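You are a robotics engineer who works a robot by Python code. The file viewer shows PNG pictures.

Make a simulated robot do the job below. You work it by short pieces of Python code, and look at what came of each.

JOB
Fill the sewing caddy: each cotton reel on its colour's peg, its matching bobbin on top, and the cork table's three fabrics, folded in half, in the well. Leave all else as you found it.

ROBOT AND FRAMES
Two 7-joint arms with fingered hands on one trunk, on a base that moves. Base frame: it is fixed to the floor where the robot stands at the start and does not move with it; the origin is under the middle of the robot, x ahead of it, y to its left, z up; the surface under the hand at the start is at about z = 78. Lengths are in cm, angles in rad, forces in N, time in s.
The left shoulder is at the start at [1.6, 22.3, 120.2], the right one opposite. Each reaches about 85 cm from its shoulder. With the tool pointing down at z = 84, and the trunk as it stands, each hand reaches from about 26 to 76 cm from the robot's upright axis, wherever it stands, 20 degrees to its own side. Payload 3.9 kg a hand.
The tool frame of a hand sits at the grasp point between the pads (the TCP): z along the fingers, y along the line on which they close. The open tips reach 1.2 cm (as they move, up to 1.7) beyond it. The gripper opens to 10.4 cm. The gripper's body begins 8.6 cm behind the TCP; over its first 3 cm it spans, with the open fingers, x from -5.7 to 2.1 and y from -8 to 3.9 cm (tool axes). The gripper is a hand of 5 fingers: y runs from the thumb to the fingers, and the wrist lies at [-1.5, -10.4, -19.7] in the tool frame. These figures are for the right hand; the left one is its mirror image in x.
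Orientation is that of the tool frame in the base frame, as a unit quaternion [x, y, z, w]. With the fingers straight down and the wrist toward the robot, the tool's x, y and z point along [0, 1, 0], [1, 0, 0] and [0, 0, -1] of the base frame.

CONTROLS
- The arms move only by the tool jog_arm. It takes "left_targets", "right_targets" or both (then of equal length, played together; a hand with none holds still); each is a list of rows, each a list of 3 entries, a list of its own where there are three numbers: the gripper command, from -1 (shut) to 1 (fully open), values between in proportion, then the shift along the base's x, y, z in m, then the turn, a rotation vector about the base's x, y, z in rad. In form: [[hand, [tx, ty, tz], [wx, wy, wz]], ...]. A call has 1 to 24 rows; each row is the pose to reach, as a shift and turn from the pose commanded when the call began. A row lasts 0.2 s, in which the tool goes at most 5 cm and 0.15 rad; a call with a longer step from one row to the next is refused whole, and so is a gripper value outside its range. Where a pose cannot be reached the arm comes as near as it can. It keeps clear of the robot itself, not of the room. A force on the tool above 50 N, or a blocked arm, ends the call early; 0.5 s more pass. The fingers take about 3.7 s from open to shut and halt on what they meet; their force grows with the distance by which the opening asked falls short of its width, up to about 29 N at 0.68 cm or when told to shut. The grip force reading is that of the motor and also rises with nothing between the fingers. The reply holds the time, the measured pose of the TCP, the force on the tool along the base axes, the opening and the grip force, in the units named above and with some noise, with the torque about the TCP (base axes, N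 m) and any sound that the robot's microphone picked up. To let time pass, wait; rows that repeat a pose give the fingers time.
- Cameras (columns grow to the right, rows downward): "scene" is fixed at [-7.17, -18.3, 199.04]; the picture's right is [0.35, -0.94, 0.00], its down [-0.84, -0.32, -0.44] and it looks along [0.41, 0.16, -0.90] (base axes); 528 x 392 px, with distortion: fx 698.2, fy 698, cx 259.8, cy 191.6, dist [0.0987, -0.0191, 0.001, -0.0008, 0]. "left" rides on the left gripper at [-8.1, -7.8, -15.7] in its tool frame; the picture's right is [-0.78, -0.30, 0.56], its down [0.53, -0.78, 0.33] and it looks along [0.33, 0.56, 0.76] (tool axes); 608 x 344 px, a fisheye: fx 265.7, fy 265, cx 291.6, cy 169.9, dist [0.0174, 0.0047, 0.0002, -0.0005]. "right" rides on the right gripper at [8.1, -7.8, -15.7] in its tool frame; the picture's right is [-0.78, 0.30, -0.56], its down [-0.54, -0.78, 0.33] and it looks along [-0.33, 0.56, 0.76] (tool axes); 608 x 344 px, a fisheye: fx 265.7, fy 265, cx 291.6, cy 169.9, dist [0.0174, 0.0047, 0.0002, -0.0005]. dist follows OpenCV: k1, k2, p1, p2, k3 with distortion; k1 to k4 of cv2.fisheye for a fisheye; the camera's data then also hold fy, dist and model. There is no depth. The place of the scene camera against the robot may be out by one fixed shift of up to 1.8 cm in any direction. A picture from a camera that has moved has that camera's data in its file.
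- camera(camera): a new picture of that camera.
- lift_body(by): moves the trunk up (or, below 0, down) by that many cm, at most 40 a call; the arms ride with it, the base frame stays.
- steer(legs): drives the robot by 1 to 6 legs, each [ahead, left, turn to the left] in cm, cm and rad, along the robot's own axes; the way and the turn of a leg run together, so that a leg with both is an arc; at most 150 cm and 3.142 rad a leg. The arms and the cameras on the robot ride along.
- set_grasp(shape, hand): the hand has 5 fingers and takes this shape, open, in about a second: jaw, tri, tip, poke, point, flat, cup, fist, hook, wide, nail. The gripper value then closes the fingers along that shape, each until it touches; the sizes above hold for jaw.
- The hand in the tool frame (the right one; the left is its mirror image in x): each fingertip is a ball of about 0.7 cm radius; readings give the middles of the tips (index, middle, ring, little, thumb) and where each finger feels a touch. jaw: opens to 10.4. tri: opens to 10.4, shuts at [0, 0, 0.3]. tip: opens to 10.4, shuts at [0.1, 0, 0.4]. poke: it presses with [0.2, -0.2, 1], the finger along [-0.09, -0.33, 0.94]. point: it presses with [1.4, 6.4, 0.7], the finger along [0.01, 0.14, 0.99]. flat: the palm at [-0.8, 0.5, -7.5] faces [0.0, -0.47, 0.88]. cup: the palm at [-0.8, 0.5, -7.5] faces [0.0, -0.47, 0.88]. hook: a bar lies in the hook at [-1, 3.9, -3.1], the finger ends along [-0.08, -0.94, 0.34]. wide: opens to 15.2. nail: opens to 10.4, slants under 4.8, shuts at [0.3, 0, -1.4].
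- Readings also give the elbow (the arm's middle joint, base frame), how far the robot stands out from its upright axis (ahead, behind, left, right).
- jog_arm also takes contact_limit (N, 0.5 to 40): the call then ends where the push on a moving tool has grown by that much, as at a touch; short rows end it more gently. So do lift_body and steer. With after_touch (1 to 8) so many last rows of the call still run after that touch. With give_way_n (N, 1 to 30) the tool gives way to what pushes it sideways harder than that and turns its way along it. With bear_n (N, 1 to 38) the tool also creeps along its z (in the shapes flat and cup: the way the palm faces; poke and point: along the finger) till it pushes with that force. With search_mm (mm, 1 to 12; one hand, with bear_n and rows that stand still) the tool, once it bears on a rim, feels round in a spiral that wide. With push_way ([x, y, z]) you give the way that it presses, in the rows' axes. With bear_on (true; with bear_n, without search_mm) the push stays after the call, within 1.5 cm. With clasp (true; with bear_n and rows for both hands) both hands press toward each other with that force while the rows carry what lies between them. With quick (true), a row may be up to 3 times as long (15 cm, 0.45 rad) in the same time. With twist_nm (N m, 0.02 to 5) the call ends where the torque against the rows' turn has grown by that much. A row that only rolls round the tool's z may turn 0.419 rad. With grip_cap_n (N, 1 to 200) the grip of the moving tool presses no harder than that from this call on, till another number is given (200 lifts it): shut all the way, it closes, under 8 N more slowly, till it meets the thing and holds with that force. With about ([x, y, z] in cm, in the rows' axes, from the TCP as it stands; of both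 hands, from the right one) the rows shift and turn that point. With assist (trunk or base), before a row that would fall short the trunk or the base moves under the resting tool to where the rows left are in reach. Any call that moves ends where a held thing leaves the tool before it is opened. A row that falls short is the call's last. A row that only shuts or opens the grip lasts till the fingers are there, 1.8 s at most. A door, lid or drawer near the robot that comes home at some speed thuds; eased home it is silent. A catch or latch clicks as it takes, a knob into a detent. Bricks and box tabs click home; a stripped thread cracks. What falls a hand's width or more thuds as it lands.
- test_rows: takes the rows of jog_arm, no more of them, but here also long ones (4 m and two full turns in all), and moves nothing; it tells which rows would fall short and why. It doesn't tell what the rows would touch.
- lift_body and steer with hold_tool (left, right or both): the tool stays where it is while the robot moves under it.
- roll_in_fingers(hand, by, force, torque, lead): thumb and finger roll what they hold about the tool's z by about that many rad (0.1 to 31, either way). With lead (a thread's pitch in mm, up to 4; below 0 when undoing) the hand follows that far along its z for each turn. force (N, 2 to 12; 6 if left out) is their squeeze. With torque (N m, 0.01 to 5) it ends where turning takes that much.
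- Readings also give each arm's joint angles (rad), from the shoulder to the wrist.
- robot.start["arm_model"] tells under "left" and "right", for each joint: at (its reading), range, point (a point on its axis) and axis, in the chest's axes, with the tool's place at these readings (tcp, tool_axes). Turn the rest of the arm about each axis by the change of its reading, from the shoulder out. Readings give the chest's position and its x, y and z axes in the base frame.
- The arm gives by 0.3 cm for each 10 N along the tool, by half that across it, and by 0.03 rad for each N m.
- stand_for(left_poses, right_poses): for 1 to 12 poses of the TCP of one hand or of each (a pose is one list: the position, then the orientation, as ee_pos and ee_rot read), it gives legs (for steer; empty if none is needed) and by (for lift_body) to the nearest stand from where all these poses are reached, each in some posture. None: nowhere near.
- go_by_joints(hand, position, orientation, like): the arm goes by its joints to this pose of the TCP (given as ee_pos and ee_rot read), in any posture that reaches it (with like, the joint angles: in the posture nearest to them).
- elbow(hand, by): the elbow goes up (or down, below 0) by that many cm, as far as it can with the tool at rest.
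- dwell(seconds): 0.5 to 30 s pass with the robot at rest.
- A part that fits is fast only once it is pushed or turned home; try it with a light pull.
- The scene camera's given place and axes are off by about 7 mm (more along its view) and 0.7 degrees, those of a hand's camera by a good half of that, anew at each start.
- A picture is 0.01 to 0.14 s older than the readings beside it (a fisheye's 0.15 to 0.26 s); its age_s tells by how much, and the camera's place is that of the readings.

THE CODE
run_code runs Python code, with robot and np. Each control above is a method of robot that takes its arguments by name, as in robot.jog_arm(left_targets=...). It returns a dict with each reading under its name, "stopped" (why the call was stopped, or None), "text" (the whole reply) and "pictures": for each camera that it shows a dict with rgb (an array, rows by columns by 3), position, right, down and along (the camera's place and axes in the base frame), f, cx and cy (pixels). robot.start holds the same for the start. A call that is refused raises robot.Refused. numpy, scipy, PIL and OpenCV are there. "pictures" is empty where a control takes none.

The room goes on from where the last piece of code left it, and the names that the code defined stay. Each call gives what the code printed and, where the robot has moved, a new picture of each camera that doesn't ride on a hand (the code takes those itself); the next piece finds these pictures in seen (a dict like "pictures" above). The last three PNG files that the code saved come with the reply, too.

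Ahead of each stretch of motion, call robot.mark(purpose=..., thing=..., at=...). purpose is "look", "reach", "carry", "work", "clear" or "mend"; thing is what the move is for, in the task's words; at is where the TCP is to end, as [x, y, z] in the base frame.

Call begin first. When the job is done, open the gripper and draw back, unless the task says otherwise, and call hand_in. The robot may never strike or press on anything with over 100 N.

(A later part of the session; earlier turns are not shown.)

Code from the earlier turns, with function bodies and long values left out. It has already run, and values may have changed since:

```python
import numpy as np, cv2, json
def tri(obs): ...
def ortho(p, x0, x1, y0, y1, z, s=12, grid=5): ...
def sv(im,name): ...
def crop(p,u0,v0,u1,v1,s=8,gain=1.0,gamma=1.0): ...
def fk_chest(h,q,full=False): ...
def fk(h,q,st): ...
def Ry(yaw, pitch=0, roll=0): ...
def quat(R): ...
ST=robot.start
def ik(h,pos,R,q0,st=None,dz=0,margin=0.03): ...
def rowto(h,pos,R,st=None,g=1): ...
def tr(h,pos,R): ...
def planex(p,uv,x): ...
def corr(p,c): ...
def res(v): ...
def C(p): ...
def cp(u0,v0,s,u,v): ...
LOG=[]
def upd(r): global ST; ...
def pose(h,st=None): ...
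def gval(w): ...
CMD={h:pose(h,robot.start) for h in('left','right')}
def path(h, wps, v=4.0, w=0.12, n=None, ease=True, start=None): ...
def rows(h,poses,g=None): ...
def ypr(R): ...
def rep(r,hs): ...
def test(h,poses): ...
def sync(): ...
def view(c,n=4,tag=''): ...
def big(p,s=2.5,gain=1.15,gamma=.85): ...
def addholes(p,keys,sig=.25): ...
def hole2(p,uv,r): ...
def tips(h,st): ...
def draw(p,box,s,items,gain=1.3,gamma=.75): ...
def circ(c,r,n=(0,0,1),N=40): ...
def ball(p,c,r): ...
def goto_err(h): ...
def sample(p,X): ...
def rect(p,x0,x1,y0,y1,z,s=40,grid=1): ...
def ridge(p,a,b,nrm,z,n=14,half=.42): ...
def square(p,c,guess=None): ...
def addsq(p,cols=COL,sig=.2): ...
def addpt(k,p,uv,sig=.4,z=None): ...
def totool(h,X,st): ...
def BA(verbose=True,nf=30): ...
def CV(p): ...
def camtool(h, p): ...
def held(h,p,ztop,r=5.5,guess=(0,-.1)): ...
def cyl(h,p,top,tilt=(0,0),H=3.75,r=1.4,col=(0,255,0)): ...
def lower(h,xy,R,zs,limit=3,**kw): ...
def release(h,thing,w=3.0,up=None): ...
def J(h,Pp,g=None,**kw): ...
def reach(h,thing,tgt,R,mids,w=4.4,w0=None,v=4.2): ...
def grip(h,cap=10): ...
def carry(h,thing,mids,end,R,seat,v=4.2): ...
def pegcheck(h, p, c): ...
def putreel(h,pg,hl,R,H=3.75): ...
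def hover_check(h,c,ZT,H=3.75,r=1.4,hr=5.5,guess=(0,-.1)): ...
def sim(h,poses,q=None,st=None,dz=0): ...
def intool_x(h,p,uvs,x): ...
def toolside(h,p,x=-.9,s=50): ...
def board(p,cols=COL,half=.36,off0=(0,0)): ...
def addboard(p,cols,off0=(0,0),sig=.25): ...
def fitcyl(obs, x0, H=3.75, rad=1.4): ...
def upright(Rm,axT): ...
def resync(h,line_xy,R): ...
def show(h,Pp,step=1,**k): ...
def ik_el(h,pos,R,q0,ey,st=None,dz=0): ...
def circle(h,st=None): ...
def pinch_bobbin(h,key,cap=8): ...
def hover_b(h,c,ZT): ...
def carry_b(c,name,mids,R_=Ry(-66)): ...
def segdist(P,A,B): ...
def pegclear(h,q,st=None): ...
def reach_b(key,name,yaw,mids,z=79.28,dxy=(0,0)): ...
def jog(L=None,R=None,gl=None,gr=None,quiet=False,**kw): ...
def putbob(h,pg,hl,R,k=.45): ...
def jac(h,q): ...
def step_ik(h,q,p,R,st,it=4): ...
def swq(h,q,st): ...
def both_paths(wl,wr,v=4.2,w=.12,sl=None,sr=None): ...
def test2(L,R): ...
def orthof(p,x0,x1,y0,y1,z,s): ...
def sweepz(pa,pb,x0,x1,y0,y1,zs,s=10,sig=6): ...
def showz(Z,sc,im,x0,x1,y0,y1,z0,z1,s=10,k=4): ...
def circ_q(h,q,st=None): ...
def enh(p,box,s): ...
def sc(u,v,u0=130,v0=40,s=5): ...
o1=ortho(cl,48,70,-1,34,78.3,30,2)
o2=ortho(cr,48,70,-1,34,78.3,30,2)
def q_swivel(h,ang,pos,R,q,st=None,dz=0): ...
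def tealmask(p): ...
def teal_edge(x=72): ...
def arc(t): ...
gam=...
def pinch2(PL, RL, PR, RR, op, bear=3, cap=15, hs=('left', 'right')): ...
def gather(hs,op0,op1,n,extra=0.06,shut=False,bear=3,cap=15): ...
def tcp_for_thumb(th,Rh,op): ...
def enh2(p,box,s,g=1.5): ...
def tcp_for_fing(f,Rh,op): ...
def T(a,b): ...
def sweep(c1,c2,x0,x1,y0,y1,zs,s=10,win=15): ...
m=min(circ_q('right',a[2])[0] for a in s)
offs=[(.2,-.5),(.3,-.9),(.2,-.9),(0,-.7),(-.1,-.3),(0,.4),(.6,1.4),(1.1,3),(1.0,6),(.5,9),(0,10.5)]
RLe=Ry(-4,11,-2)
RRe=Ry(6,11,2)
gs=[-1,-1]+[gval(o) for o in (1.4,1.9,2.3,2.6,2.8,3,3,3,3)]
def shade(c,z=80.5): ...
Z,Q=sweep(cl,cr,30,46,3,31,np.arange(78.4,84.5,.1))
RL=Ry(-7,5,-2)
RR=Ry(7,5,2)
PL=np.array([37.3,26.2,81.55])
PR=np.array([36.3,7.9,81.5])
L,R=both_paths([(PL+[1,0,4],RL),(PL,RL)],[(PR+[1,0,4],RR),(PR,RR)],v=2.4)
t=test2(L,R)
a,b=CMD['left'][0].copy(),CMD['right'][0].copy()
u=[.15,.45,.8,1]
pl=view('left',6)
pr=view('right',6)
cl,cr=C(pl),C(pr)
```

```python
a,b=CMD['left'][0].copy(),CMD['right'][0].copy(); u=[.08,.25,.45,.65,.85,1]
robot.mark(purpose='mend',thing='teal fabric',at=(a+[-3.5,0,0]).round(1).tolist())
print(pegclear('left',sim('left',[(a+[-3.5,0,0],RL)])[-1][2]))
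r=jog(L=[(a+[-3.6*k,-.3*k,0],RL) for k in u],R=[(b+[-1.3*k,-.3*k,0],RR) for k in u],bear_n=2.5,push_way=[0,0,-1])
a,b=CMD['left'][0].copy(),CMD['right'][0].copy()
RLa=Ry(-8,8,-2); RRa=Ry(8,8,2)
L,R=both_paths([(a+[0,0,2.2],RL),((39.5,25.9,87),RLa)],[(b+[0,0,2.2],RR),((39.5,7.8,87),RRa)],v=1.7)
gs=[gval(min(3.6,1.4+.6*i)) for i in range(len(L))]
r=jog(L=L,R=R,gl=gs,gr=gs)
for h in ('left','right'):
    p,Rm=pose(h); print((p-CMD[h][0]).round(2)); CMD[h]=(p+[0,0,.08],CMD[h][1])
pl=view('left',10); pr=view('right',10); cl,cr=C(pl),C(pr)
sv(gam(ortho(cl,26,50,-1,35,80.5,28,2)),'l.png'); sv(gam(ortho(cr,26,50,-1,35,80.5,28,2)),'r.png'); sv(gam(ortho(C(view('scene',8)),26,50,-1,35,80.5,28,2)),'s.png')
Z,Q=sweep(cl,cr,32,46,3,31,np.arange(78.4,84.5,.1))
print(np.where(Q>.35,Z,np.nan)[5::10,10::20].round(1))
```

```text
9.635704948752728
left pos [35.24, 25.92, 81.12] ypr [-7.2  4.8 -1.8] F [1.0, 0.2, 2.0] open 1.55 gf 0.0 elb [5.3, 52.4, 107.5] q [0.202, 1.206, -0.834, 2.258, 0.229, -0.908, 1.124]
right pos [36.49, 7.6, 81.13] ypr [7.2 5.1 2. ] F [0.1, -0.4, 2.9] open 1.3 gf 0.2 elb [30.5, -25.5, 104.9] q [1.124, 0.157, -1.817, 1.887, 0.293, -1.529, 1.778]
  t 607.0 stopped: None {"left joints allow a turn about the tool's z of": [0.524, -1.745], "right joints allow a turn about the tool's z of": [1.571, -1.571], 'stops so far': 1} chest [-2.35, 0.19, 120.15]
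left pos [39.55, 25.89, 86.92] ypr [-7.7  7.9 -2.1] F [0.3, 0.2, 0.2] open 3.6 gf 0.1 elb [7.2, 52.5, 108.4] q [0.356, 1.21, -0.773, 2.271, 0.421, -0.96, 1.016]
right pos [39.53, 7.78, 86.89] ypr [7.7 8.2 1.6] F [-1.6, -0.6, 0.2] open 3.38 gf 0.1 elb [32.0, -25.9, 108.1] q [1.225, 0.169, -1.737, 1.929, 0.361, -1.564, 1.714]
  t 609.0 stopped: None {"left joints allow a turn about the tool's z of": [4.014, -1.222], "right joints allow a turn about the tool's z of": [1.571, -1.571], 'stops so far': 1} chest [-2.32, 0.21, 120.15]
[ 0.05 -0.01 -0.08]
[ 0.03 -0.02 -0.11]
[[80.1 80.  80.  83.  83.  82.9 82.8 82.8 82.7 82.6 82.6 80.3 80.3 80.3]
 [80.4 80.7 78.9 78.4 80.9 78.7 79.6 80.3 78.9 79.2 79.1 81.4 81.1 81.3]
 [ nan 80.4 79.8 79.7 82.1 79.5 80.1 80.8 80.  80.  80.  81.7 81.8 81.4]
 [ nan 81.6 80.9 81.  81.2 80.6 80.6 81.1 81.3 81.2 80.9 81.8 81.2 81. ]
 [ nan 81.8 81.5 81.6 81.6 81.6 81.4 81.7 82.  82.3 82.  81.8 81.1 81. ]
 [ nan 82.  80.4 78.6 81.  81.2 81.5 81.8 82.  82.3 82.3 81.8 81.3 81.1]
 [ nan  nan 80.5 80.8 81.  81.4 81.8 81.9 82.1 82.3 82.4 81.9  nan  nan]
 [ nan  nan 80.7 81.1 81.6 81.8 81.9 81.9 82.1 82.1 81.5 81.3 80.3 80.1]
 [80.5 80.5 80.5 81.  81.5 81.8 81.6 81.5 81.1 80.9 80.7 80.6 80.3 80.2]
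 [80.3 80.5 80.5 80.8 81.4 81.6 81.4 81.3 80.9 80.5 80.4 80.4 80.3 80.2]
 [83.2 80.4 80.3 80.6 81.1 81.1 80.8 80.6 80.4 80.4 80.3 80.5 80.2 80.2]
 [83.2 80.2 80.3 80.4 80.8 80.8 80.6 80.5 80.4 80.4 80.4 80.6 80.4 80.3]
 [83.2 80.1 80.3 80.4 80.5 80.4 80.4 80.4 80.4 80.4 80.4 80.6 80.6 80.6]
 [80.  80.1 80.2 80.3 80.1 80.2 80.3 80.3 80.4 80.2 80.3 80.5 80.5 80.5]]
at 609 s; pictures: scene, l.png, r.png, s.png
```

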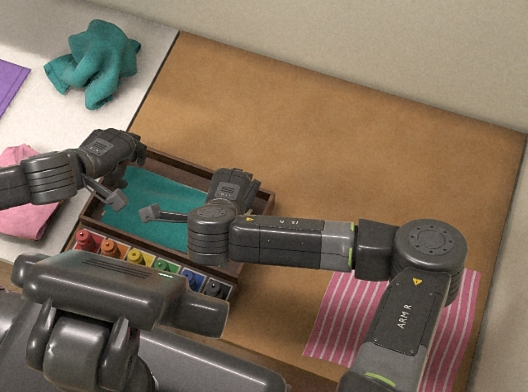

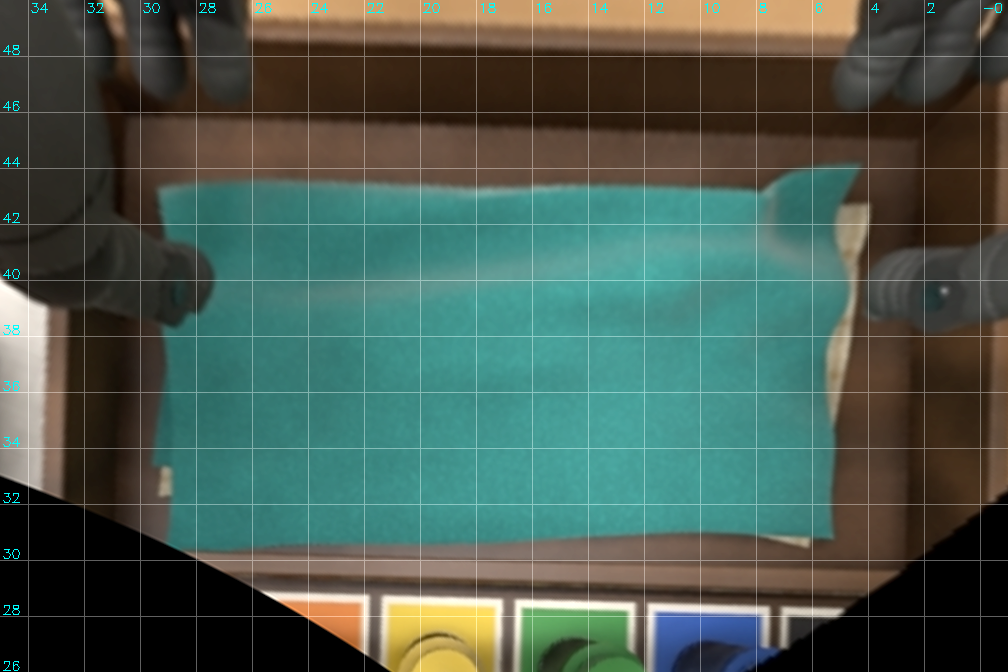

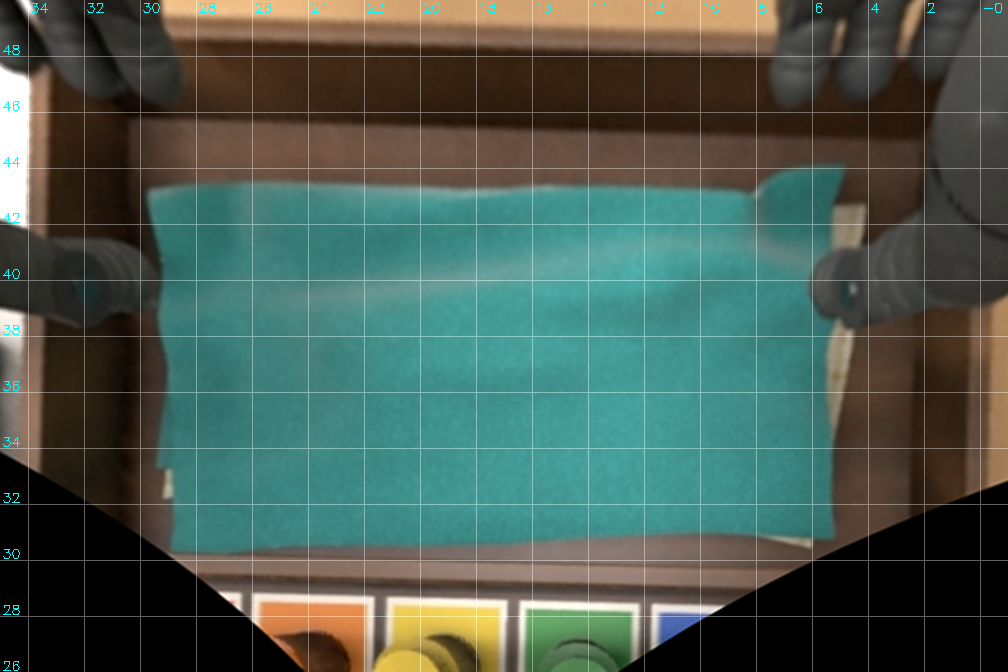

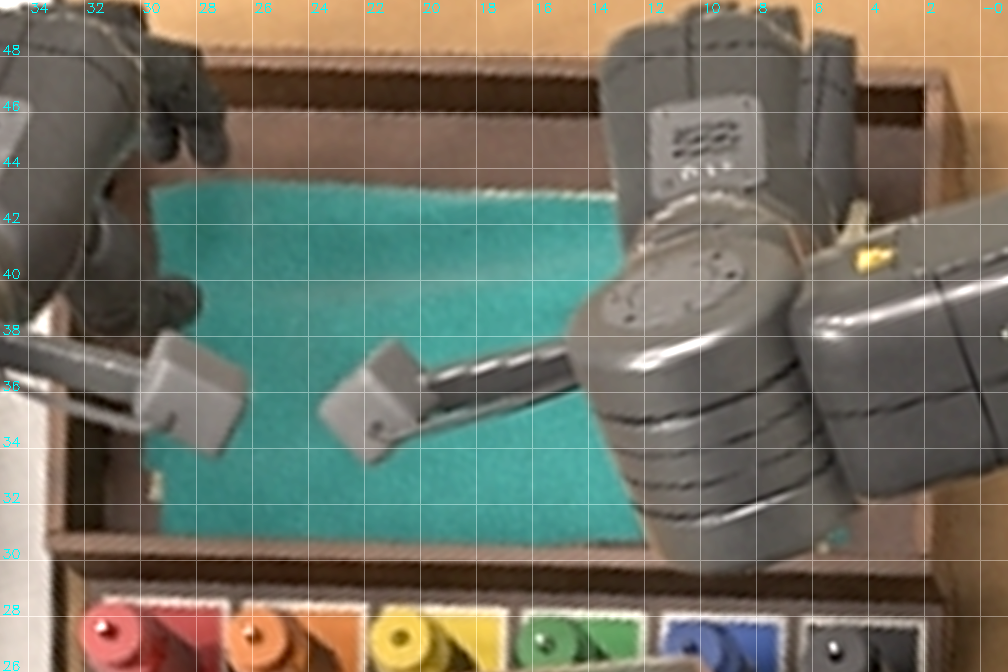

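```python
cs=view('scene',6); cl=view('left',4); cr=view('right',4)
from PIL import Image
Image.fromarray(cv2.resize(cs['rgb'],None,fx=2.2,fy=2.2,interpolation=cv2.INTER_CUBIC)).save('a.png')
Image.fromarray(np.vstack([cv2.resize(cl['rgb'],None,fx=1.8,fy=1.8,interpolation=cv2.INTER_CUBIC),cv2.resize(cr['rgb'],None,fx=1.8,fy=1.8,interpolation=cv2.INTER_CUBIC)])).save('b.png')
rep(ST,['left','right'])
```

```text
left pos [39.55, 25.89, 86.92] ypr [-7.7  7.9 -2.1] F [0.3, 0.2, 0.2] open 3.6 gf 0.1 elb [7.2, 52.5, 108.4] q [0.356, 1.21, -0.773, 2.271, 0.421, -0.96, 1.016]
right pos [39.53, 7.78, 86.89] ypr [7.7 8.2 1.6] F [-1.6, -0.6, 0.2] open 3.38 gf 0.1 elb [32.0, -25.9, 108.1] q [1.225, 0.169, -1.737, 1.929, 0.361, -1.564, 1.714]
  t 609.0 stopped: None {"left joints allow a turn about the tool's z of": [4.014, -1.222], 'left_mean force': [0.33, 0.43, 1.3], 'left_touch': [None, None, None, None, [-0.49, -2.11, 1.19]], 'right_mean force': [-1.37, -0.42, 1.57], "right joints allow a turn about the tool's z of": [1.571, -1.571], 'right_touch': [None, None, None, None, [0.41, -3.45, 1.24]], 'stopped in row 6 (right hand)': "the force on the tool changed by as much as was asked; the commanded pose now lies on the row's line, as far along as the tool got", 'the right forearm leant on something, up to 47 N': '', 'stops so far': 1, 'stopped (right hand)': 'the arm was blocked (forearm on something outside); the commanded pose is now the measured one', 'stopped in row 4 (right hand)': 'the held thing left the tool; the commanded pose is now the measured one', 'stopped in row 3 (left hand)': 'the held thing left the tool; the commanded pose is now the measured one', 'right_still pressing with': 2.5, 'left_still pressing with': 2.5, 'stopped in row 5 (left hand)': 'the held thing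 left the tool; the commanded pose is now the measured one'} chest [-2.32, 0.21, 120.15]
at 609 s; pictures: a.png, b.png
```

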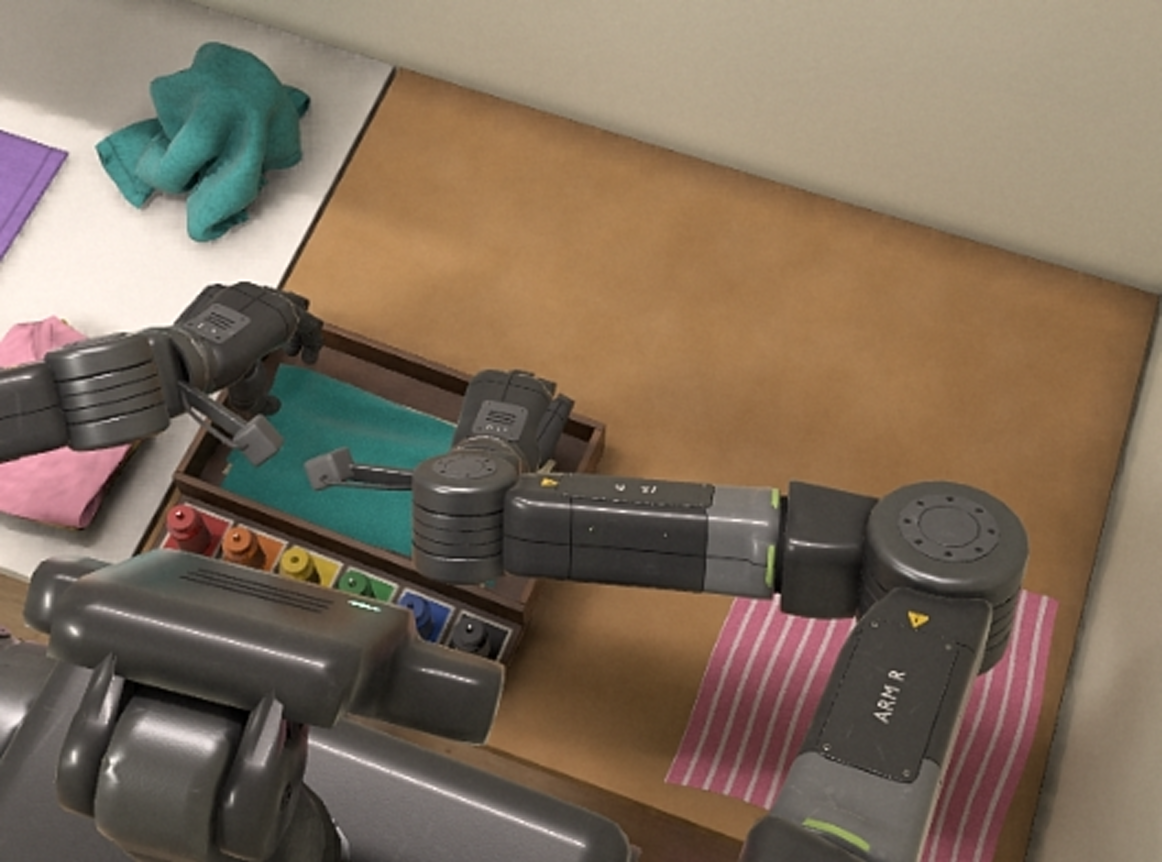

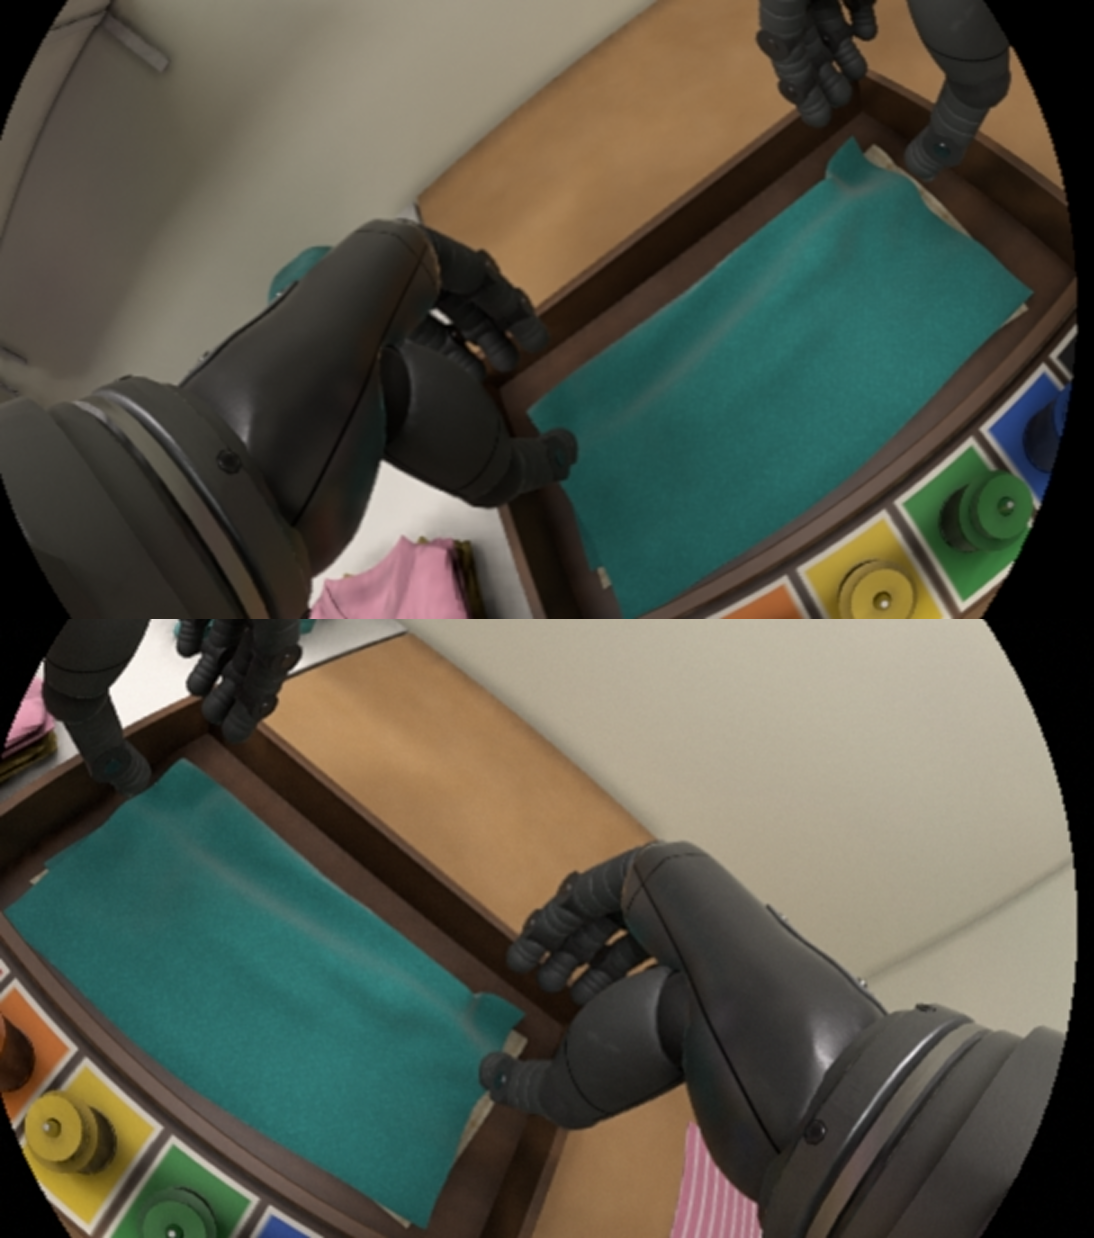

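```python
cl=view('left',10); cr=view('right',10)
Cl,Cr=C(cl),C(cr)
zs=np.arange(78.6,84,.1)
Z,S_=sweep(Cl,Cr,29,47,2,32,zs,s=10,win=13)
import matplotlib; matplotlib.use('Agg'); import matplotlib.pyplot as plt
fig,ax=plt.subplots(2,1,figsize=(11,12))
m=ax[0].imshow(np.where(S_>.35,Z,np.nan),extent=[32,2,29,47],vmin=79,vmax=83,cmap='turbo');plt.colorbar(m,ax=ax[0])
xs=47-(np.arange(Z.shape[0])+.5)/10
for y in (8,11,14,17,20,23,26):
    j=int((32-y)*10); zz=np.where(S_[:,j-5:j+5]>.35,Z[:,j-5:j+5],np.nan); ax[1].plot(xs,np.nanmedian(zz,1),label=str(y))
ax[1].legend();ax[1].grid();ax[1].set_aspect('equal')
plt.tight_layout();plt.savefig('a.png');plt.close()
o1=ortho(Cl,27,49,0,34,80.3,28,5);o2=ortho(Cr,27,49,0,34,80.3,28,5)
sv(np.vstack([gam(o1),gam(o2)]),'b.png')
```

```text
Traceback (most recent call last):
  File "code169", line 5, in <module>
    import matplotlib; matplotlib.use('Agg'); import matplotlib.pyplot as plt
    ^^^^^^^^^^^^^^^^^
ModuleNotFoundError: No module named 'matplotlib'
at 609 s; pictures: none, as the robot has not moved
```

```python
xs=47-(np.arange(Z.shape[0])+.5)/10
np.set_printoptions(linewidth=220)
xq=np.arange(30,45.5,.75); print('x   ',xq)
import warnings; warnings.simplefilter('ignore')
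for y in (7,8,9,11,14,17,20,23,25,26,27,28):
    j=int((32-y)*10); zz=np.nanmedian(np.where(S_[:,j-4:j+4]>.35,Z[:,j-4:j+4],np.nan),1)
    print(y,np.round([np.nanmedian(zz[np.abs(xs-x)<.25]) for x in xq],1))
hm=cv2.applyColorMap(np.clip((Z-79)/4*255,0,255).astype(np.uint8),cv2.COLORMAP_TURBO)[...,::-1].copy(); hm[S_<.35]=0
sv(cv2.resize(hm,None,fx=3,fy=3,interpolation=cv2.INTER_NEAREST),'a.png')
o1=ortho(Cl,27,49,0,34,80.3,28,5);o2=ortho(Cr,27,49,0,34,80.3,28,5)
sv(np.vstack([gam(o1),gam(o2)]),'b.png')
```

```text
x    [30.   30.75 31.5  32.25 33.   33.75 34.5  35.25 36.   36.75 37.5  38.25 39.   39.75 40.5  41.25 42.   42.75 43.5  44.25 45.  ]
7 [80.3 80.3 80.4 80.5 80.7 80.7 80.6 80.5 80.4 80.4 80.5 80.5 81.4 81.4 81.1 81.3 81.7 81.7 81.6 81.4 80.7]
8 [80.9 80.9 80.6 80.5 80.6 80.7 80.7 80.5 80.4 80.4 80.7 81.3 81.6 81.9 81.8 81.9 81.8 81.8 81.7 81.5 80.6]
9 [79.9 80.8 80.2 80.4 80.5 80.5 80.5 80.4 80.4 80.5 80.8 81.3 82.  82.2 82.  81.9 81.8 81.7 79.3 78.6 78.6]
11 [78.6 80.1 80.2 80.2 80.3 80.4 80.4 80.3 80.3 80.4 80.6 82.  82.3 82.4 82.3 82.3 82.1 81.  80.1 79.2 78.6]
14 [79.1 78.6 80.2 80.3 80.4 80.4 80.4 80.4 80.6 81.  81.2 81.8 82.1 82.1 82.  82.  81.7 81.  80.  79.1 78.6]
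17 [79.1 79.  80.2 80.3 80.3 80.4 80.5 80.6 81.1 81.4 81.6 82.  82.  81.7 81.6 81.7 81.2 80.5 80.2 79.9 81.1]
20 [78.9 80.1 80.1 80.1 80.3 80.6 80.8 81.  81.4 81.6 81.7 81.8 81.6 81.2 79.6 81.7 81.3 80.3 79.5 79.1 79.9]
23 [78.8 80.1 80.1 80.1 80.3 80.5 80.6 80.8 81.  81.2 81.3 81.4 81.1 80.7 78.8 80.4 81.3 80.6 79.6 78.9 83.1]
25 [78.6 78.6 80.  80.2 80.3 80.3 80.3 80.4 80.5 80.5 80.6 80.8 80.7 80.6 80.6 82.2 81.3 80.7 79.8 78.6 80. ]
26 [78.6 78.6 80.  80.2 80.3 80.3 80.2 80.2 80.4 80.5 80.5 80.6 80.7 80.5 80.3 80.2 81.1 80.7 79.7 79.3 80. ]
27 [78.6 78.6 80.  80.2 80.4 80.3 80.3 80.3 80.3 80.4 80.4 80.6 80.6 80.4 82.2 82.  81.4 80.9 82.  81.3 80.2]
28 [78.6 78.6 80.2 80.2 80.2 80.2 80.3 80.4 80.5 80.5 80.5  nan  nan  nan 82.  81.9 81.7 81.3 80.3 80.5 80.2]
at 609 s; pictures: a.png, b.png
```

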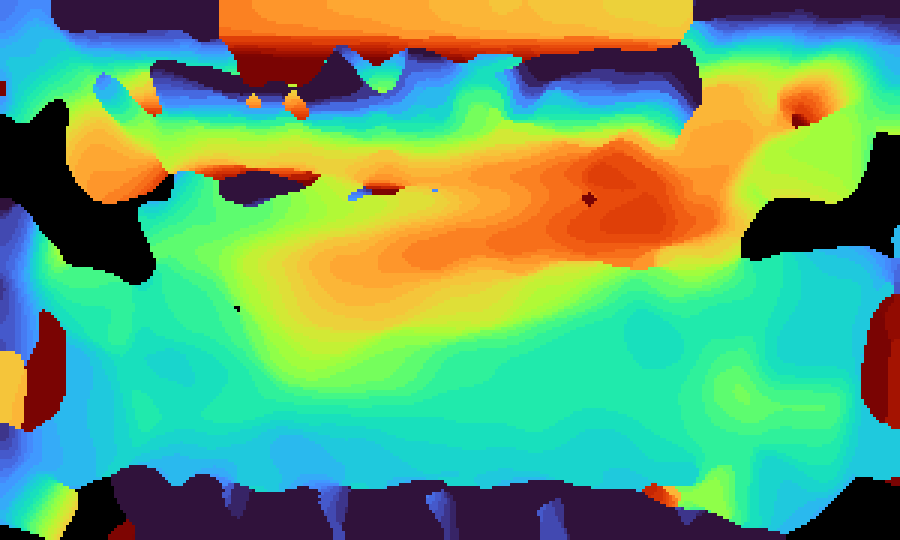

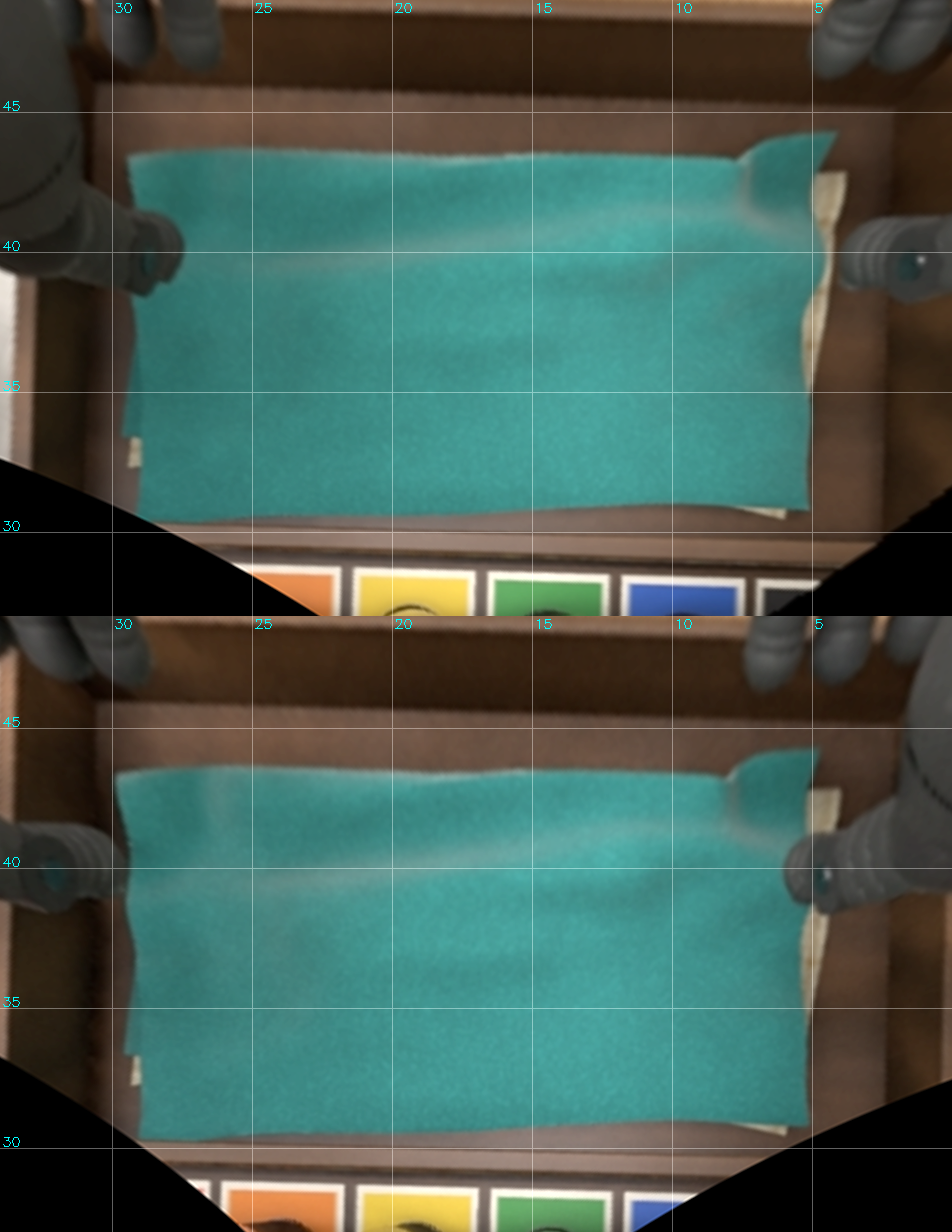

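```python
last=None
for s in LOG[-60:]:
    out=[]
    for h in('left','right'):
        p,R=pose(h,s)
        if p[2]<83.2 and 33<p[0]<46 and p[1]>3:
            T=tips(h,s); out.append('%s tcp%s pit%.0f op%.1f idx(%.1f,%.2f) mid(%.1f,%.2f) th(%.1f,%.2f) F%s t%s'%(h[0],p.round(1).tolist(),ypr(R)[1],s[h+'_opening'],T[0,0],T[0,2],T[1,0],T[1,2],T[4,0],T[4,2],s[h+'_force'],''.join('1' if a else '0' for a in (s.get(h+'_touch') or []))))
    if out: print(s['time_s'],' | '.join(out))
```

```text
478.9 l tcp[40.9, 26.0, 82.5] pit3 op0.0 idx(41.1,82.13) mid(41.4,82.15) th(40.4,82.25) F[0.1, 0.2, 0.0] t00001 | r tcp[40.2, 7.3, 82.8] pit2 op0.4 idx(40.1,82.53) mid(42.2,82.61) th(40.7,83.03) F[-1.0, -1.1, 0.1] t00001
480.4 l tcp[42.2, 25.9, 81.2] pit6 op0.0 idx(42.5,80.84) mid(42.8,80.86) th(41.8,80.91) F[-0.3, 0.4, 2.1] t00001 | r tcp[40.4, 7.7, 80.9] pit4 op0.4 idx(40.3,80.67) mid(42.4,80.81) th(41.0,81.19) F[-0.6, -0.4, -0.2] t00001
485.9 l tcp[41.4, 25.6, 81.7] pit8 op2.8 idx(43.4,81.72) mid(43.8,81.61) th(39.3,81.16) F[0.4, 0.2, 0.1] t00001 | r tcp[39.0, 8.7, 81.4] pit7 op3.1 idx(41.2,81.26) mid(41.5,81.23) th(36.7,80.74) F[-1.1, -1.0, 0.0] t00001
488.0 l tcp[41.4, 25.6, 81.6] pit5 op0.0 idx(41.8,81.33) mid(41.7,81.11) th(41.0,81.30) F[0.3, 0.4, 0.0] t00001 | r tcp[39.8, 8.8, 81.4] pit3 op0.0 idx(40.0,81.05) mid(40.5,80.80) th(39.4,80.96) F[-1.0, -0.9, 0.5] t00001
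492.8 l tcp[39.4, 25.6, 81.1] pit4 op3.0 idx(41.3,81.00) mid(41.6,80.83) th(37.3,80.72) F[-1.8, 0.4, 7.7] t00001
495.6 l tcp[40.8, 25.5, 80.9] pit5 op0.6 idx(41.6,80.56) mid(41.6,80.58) th(40.3,80.71) F[-0.9, 0.5, 6.3] t00001
595.9 l tcp[42.7, 26.1, 82.7] pit8 op0.0 idx(43.0,82.38) mid(42.8,82.19) th(41.9,82.16) F[0.2, 0.1, 0.1] t00001 | r tcp[42.6, 7.6, 82.8] pit8 op0.0 idx(42.4,82.51) mid(42.4,82.46) th(41.2,82.44) F[-1.3, -0.2, 0.1] t00001
602.1 l tcp[37.4, 26.2, 81.4] pit5 op1.6 idx(38.7,81.17) mid(39.0,81.13) th(36.1,80.97) F[0.2, 0.3, 0.2] t00001 | r tcp[36.3, 7.8, 81.4] pit5 op1.4 idx(37.6,81.17) mid(37.8,81.05) th(34.8,80.96) F[-1.0, -0.4, 0.3] t00001
603.8 l tcp[37.3, 26.2, 81.1] pit5 op1.2 idx(38.6,80.89) mid(38.9,80.85) th(36.0,80.69) F[0.4, 0.6, 3.2] t00001 | r tcp[36.3, 8.0, 81.1] pit5 op1.4 idx(37.5,80.93) mid(37.8,80.81) th(34.8,80.72) F[-1.7, -0.3, 2.7] t00001
605.1 l tcp[38.7, 26.2, 81.1] pit5 op1.6 idx(40.1,80.95) mid(40.3,80.83) th(37.1,80.69) F[-0.7, 0.3, 3.0] t00001 | r tcp[37.8, 7.9, 81.1] pit5 op1.4 idx(39.0,80.91) mid(39.3,80.79) th(36.3,80.74) F[-1.8, -0.2, 1.8] t00001
607.0 l tcp[35.2, 25.9, 81.1] pit5 op1.6 idx(36.6,80.94) mid(36.8,80.82) th(33.7,80.64) F[1.0, 0.2, 2.0] t00001 | r tcp[36.5, 7.6, 81.1] pit5 op1.3 idx(37.7,80.92) mid(38.0,80.80) th(35.1,80.65) F[0.1, -0.4, 2.9] t00001
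at 609 s; pictures: none, as the robot has not moved
```

```python
# tip table vs opening (free states)
TT={}
for h in('left','right'):
    D=np.array([[s[h+'_opening'],*np.array(s[h+'_fingertips'])[[0,4]][:,1:].ravel()] for s in LOG[-160:] if h+'_fingertips' in s and s[h+'_gripper_force']<1 and 1<s[h+'_opening']<8 and abs(s[h+'_fingertips'][2][1]-s[h+'_fingertips'][0][1])<.6])
    TT[h]=[np.polyfit(D[:,0],D[:,k],1) for k in range(1,5)]; print(h,len(D),D[:,0].min(),D[:,0].max(),np.round(TT[h],3).tolist())
def pinchpose(h,xf,xt,y,zt,R):
    op=(xf-xt)/R[0,1]-1.43
    th=np.array([0,np.polyval(TT[h][2],op),np.polyval(TT[h][3],op)])
    return (np.array([xt,y,zt])-R@th,R),op
RL,RR=Ry(-8,5,-2),Ry(8,4,2)
(pl,opl),(pr,opr)=pinchpose('left',44.0,38.2,26.5,80.92,RL),pinchpose('right',43.6,36.8,8.2,80.92,RR)
print(pl[0],opl,pr[0],opr)
L,R=both_paths([(pl[0]+[0,0,2.5],RL),pl],[(pr[0]+[0,0,2.5],RR),pr],v=1.3)
print(len(L),test2(L,R))
robot.mark(purpose='mend',thing='teal fabric',at=pl[0].round(1).tolist())
n=len(L)
r=jog(L=L,R=R,gl=[gval(opl)]*n,gr=list(np.interp(np.arange(n),[0,3],[gval(4),gval(opr)])),contact_limit=5)
for h in('left','right'): print(tips(h,ST).round(2).tolist(),ST[h+'_touch'])
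def look2(z=80.3,box=(27,49,0,34),s=28,n=5):
    global cl,cr,Cl,Cr
    cl=view('left',n); cr=view('right',n); Cl,Cr=C(cl),C(cr)
    sv(np.vstack([gam(ortho(Cl,*box,z,s,5)),gam(ortho(Cr,*box,z,s,5))]),'b.png')
    sv(np.vstack([big(cl,1.8),big(cr,1.8)]),'a.png')
look2()
```

```text
left 52 1.24 6.45 [[0.536, 0.587], [0.018, 0.359], [-0.54, -0.69], [0.012, 0.263]]
right 42 1.3 6.35 [[0.502, 0.674], [0.009, 0.362], [-0.474, -0.858], [0.007, 0.28]]
[41.22724991 26.08571536 81.50521225] 4.449372708796103 [40.18010223  8.66381559 81.4777154 ] 5.453595586005814
6 every row is in reach
left pos [41.19, 26.07, 81.4] ypr [-7.8  5.2 -2.1] F [0.5, 0.3, 0.7] open 4.4 gf 0.0 elb [8.1, 50.8, 105.2] q [0.349, 1.098, -0.822, 2.096, 0.4, -0.897, 0.939]
right pos [40.14, 8.66, 81.39] ypr [7.9 4.  1.9] F [-1.1, -0.3, 0.2] open 5.36 gf 0.0 elb [31.0, -25.0, 105.8] q [1.152, 0.141, -1.77, 1.768, 0.361, -1.428, 1.691]
  t 611.8 stopped: None {"left joints allow a turn about the tool's z of": [3.84, -1.396], "right joints allow a turn about the tool's z of": [1.745, -1.396], 'stops so far': 1} chest [-2.3, 0.2, 120.2]
[[43.99, 25.06, 81.29], [44.24, 26.77, 81.19], [44.56, 28.42, 81.6], [44.81, 29.85, 82.75], [38.33, 26.48, 80.82]] [None, None, None, None, [-0.49, -2.11, 1.19]]
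[[43.43, 9.74, 81.21], [43.62, 8.07, 81.22], [43.86, 6.33, 81.52], [44.27, 4.82, 82.7], [36.7, 8.16, 80.82]] [None, None, None, None, [0.41, -3.45, 1.24]]
at 612 s; pictures: scene, b.png, a.png
```

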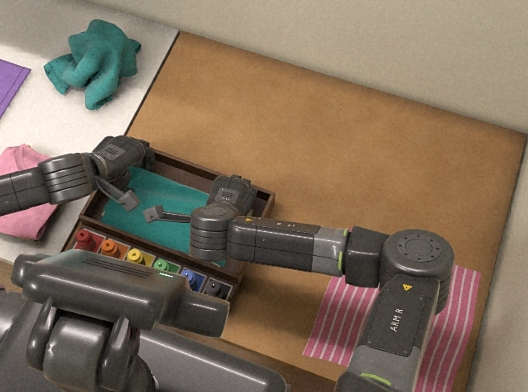

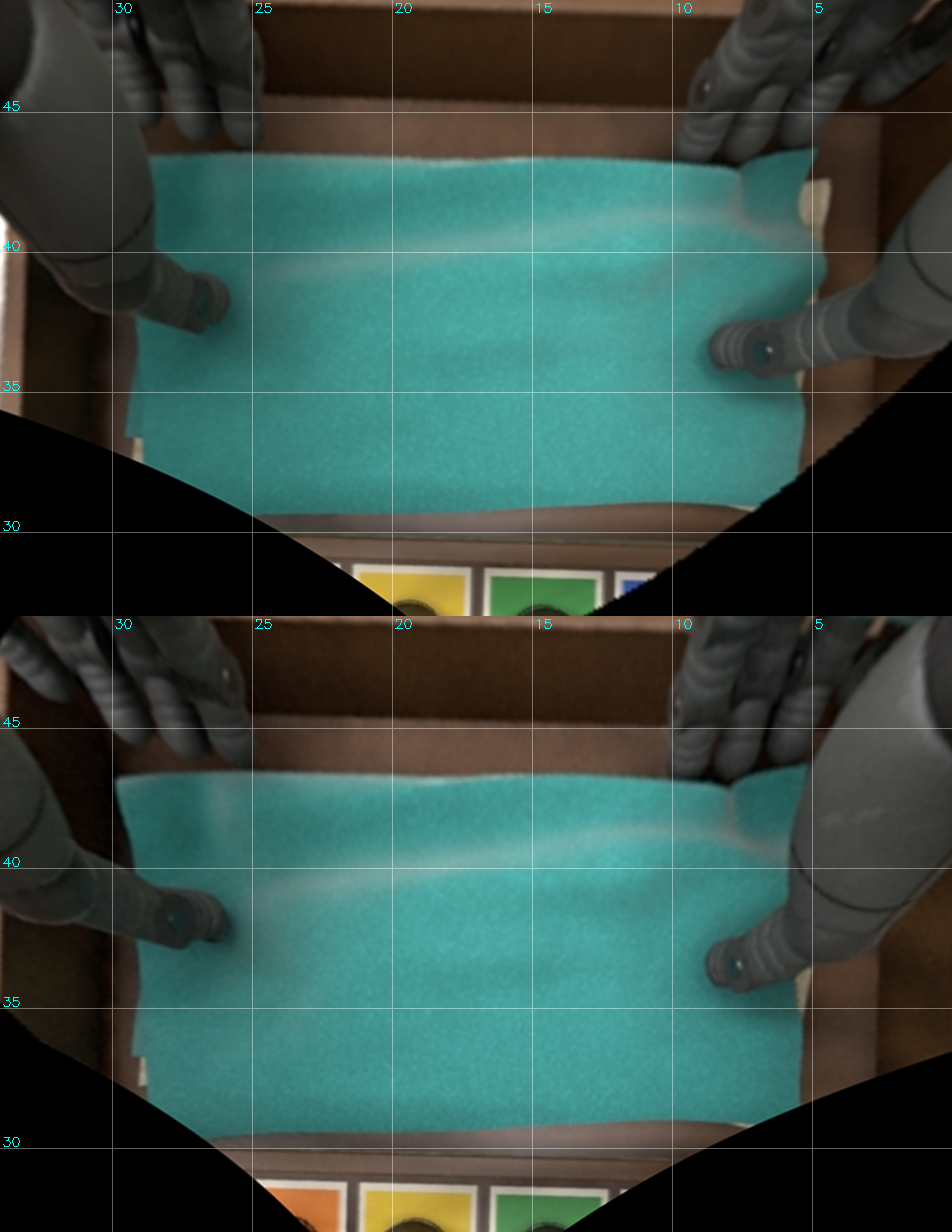

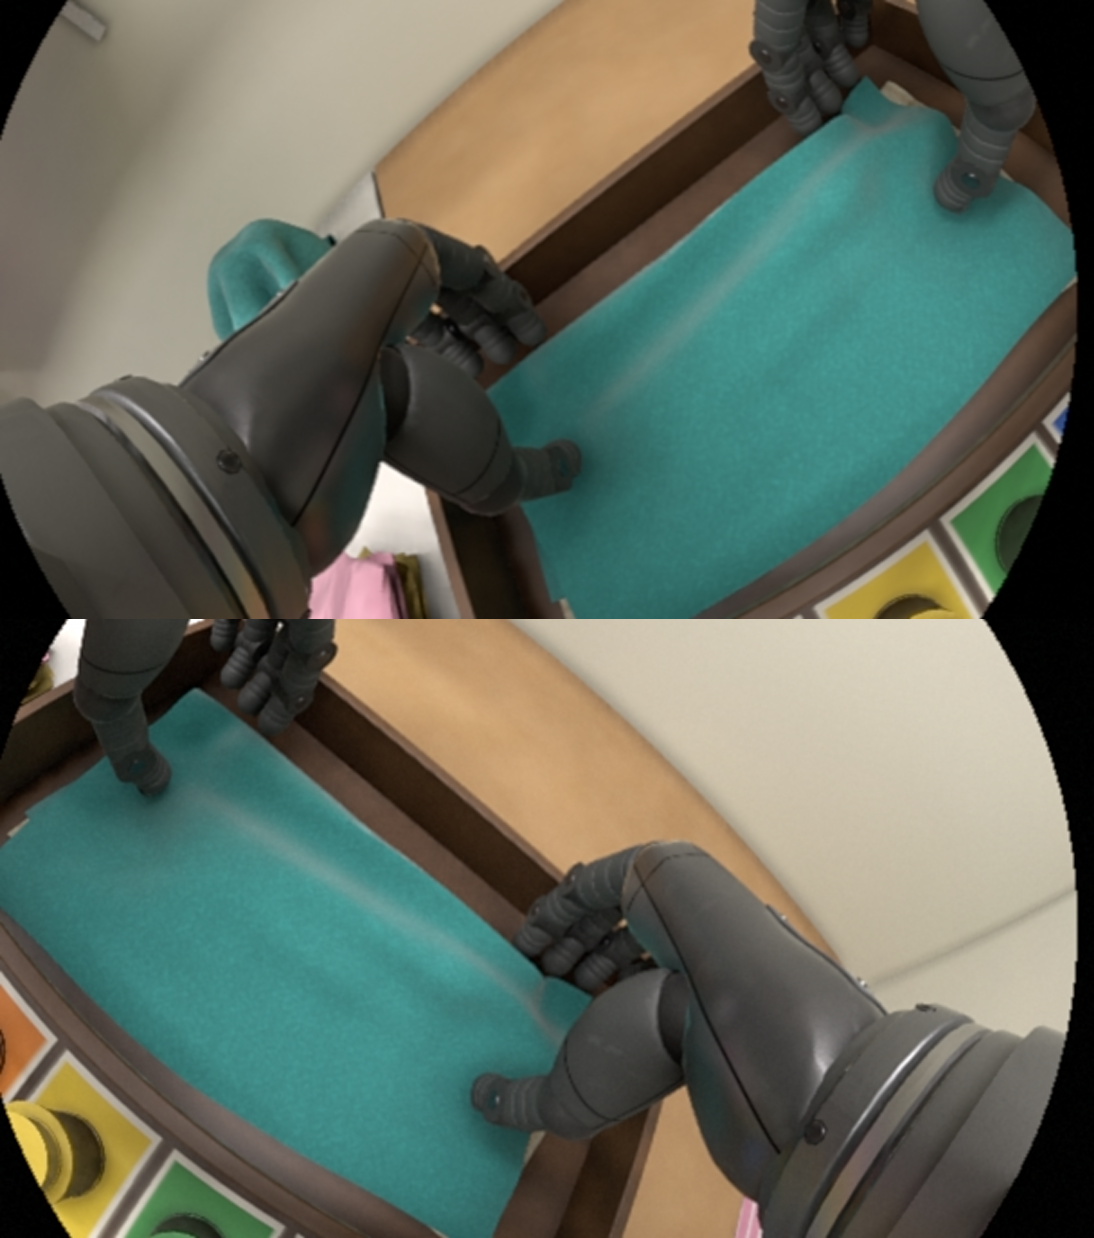

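```python
def sweeprows(h,xf,x0,x1,y0,zt,R,n):
    out=[];g=[]
    for x in np.linspace(x0,x1,n+1)[1:]:
        y=y0+(x-x0)*R[1,1]/R[0,1]
        p,op=pinchpose(h,xf,x,y,zt,R); out.append(p); g.append(gval(op))
    return out,g
L,gl=sweeprows('left',44.0,38.2,40.7,26.5,80.92,RL,6); R,gr=sweeprows('right',43.6,36.8,39.3,8.2,80.92,RR,6)
robot.mark(purpose='mend',thing='teal fabric',at=L[-1][0].round(1).tolist())
r=jog(L=L,R=R,gl=gl,gr=gr)
for h in('left','right'): print(tips(h,ST).round(2).tolist(),ST[h+'_touch'])
look2()
```

```text
left pos [41.94, 25.93, 81.26] ypr [-7.8  5.2 -2.1] F [-1.7, 0.3, 0.6] open 2.57 gf 0.0 elb [8.6, 50.4, 104.8] q [0.367, 1.075, -0.827, 2.072, 0.41, -0.901, 0.92]
right pos [40.96, 8.77, 81.35] ypr [8. 4. 2.] F [-1.0, -0.7, 0.0] open 3.1 gf 7.1 elb [31.1, -24.9, 105.9] q [1.154, 0.14, -1.763, 1.742, 0.367, -1.407, 1.676]
  t 612.8 stopped: stopped in row 4 (left hand): the held thing left the tool; the commanded pose is now the measured one {'left_touch': [None, [1.24, 4.66, -1.46], None, None, None], "left joints allow a turn about the tool's z of": [3.84, -1.396], "right joints allow a turn about the tool's z of": [1.92, -1.396], 'stops so far': 1, 'stopped in row 4 (left hand)': 'the held thing left the tool; the commanded pose is now the measured one'} chest [-2.29, 0.2, 120.2]
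[[43.65, 25.06, 81.16], [44.06, 26.72, 81.09], [44.27, 28.42, 81.32], [44.63, 29.93, 82.65], [40.56, 25.96, 81.02]] [None, [1.24, 4.66, -1.46], None, None, None]
[[42.6, 9.57, 81.29], [43.32, 7.97, 81.19], [43.67, 6.36, 81.41], [43.95, 4.86, 82.58], [40.13, 8.75, 81.38]] [None, None, None, None, [0.41, -3.45, 1.24]]
at 613 s; pictures: scene, b.png, a.png
```

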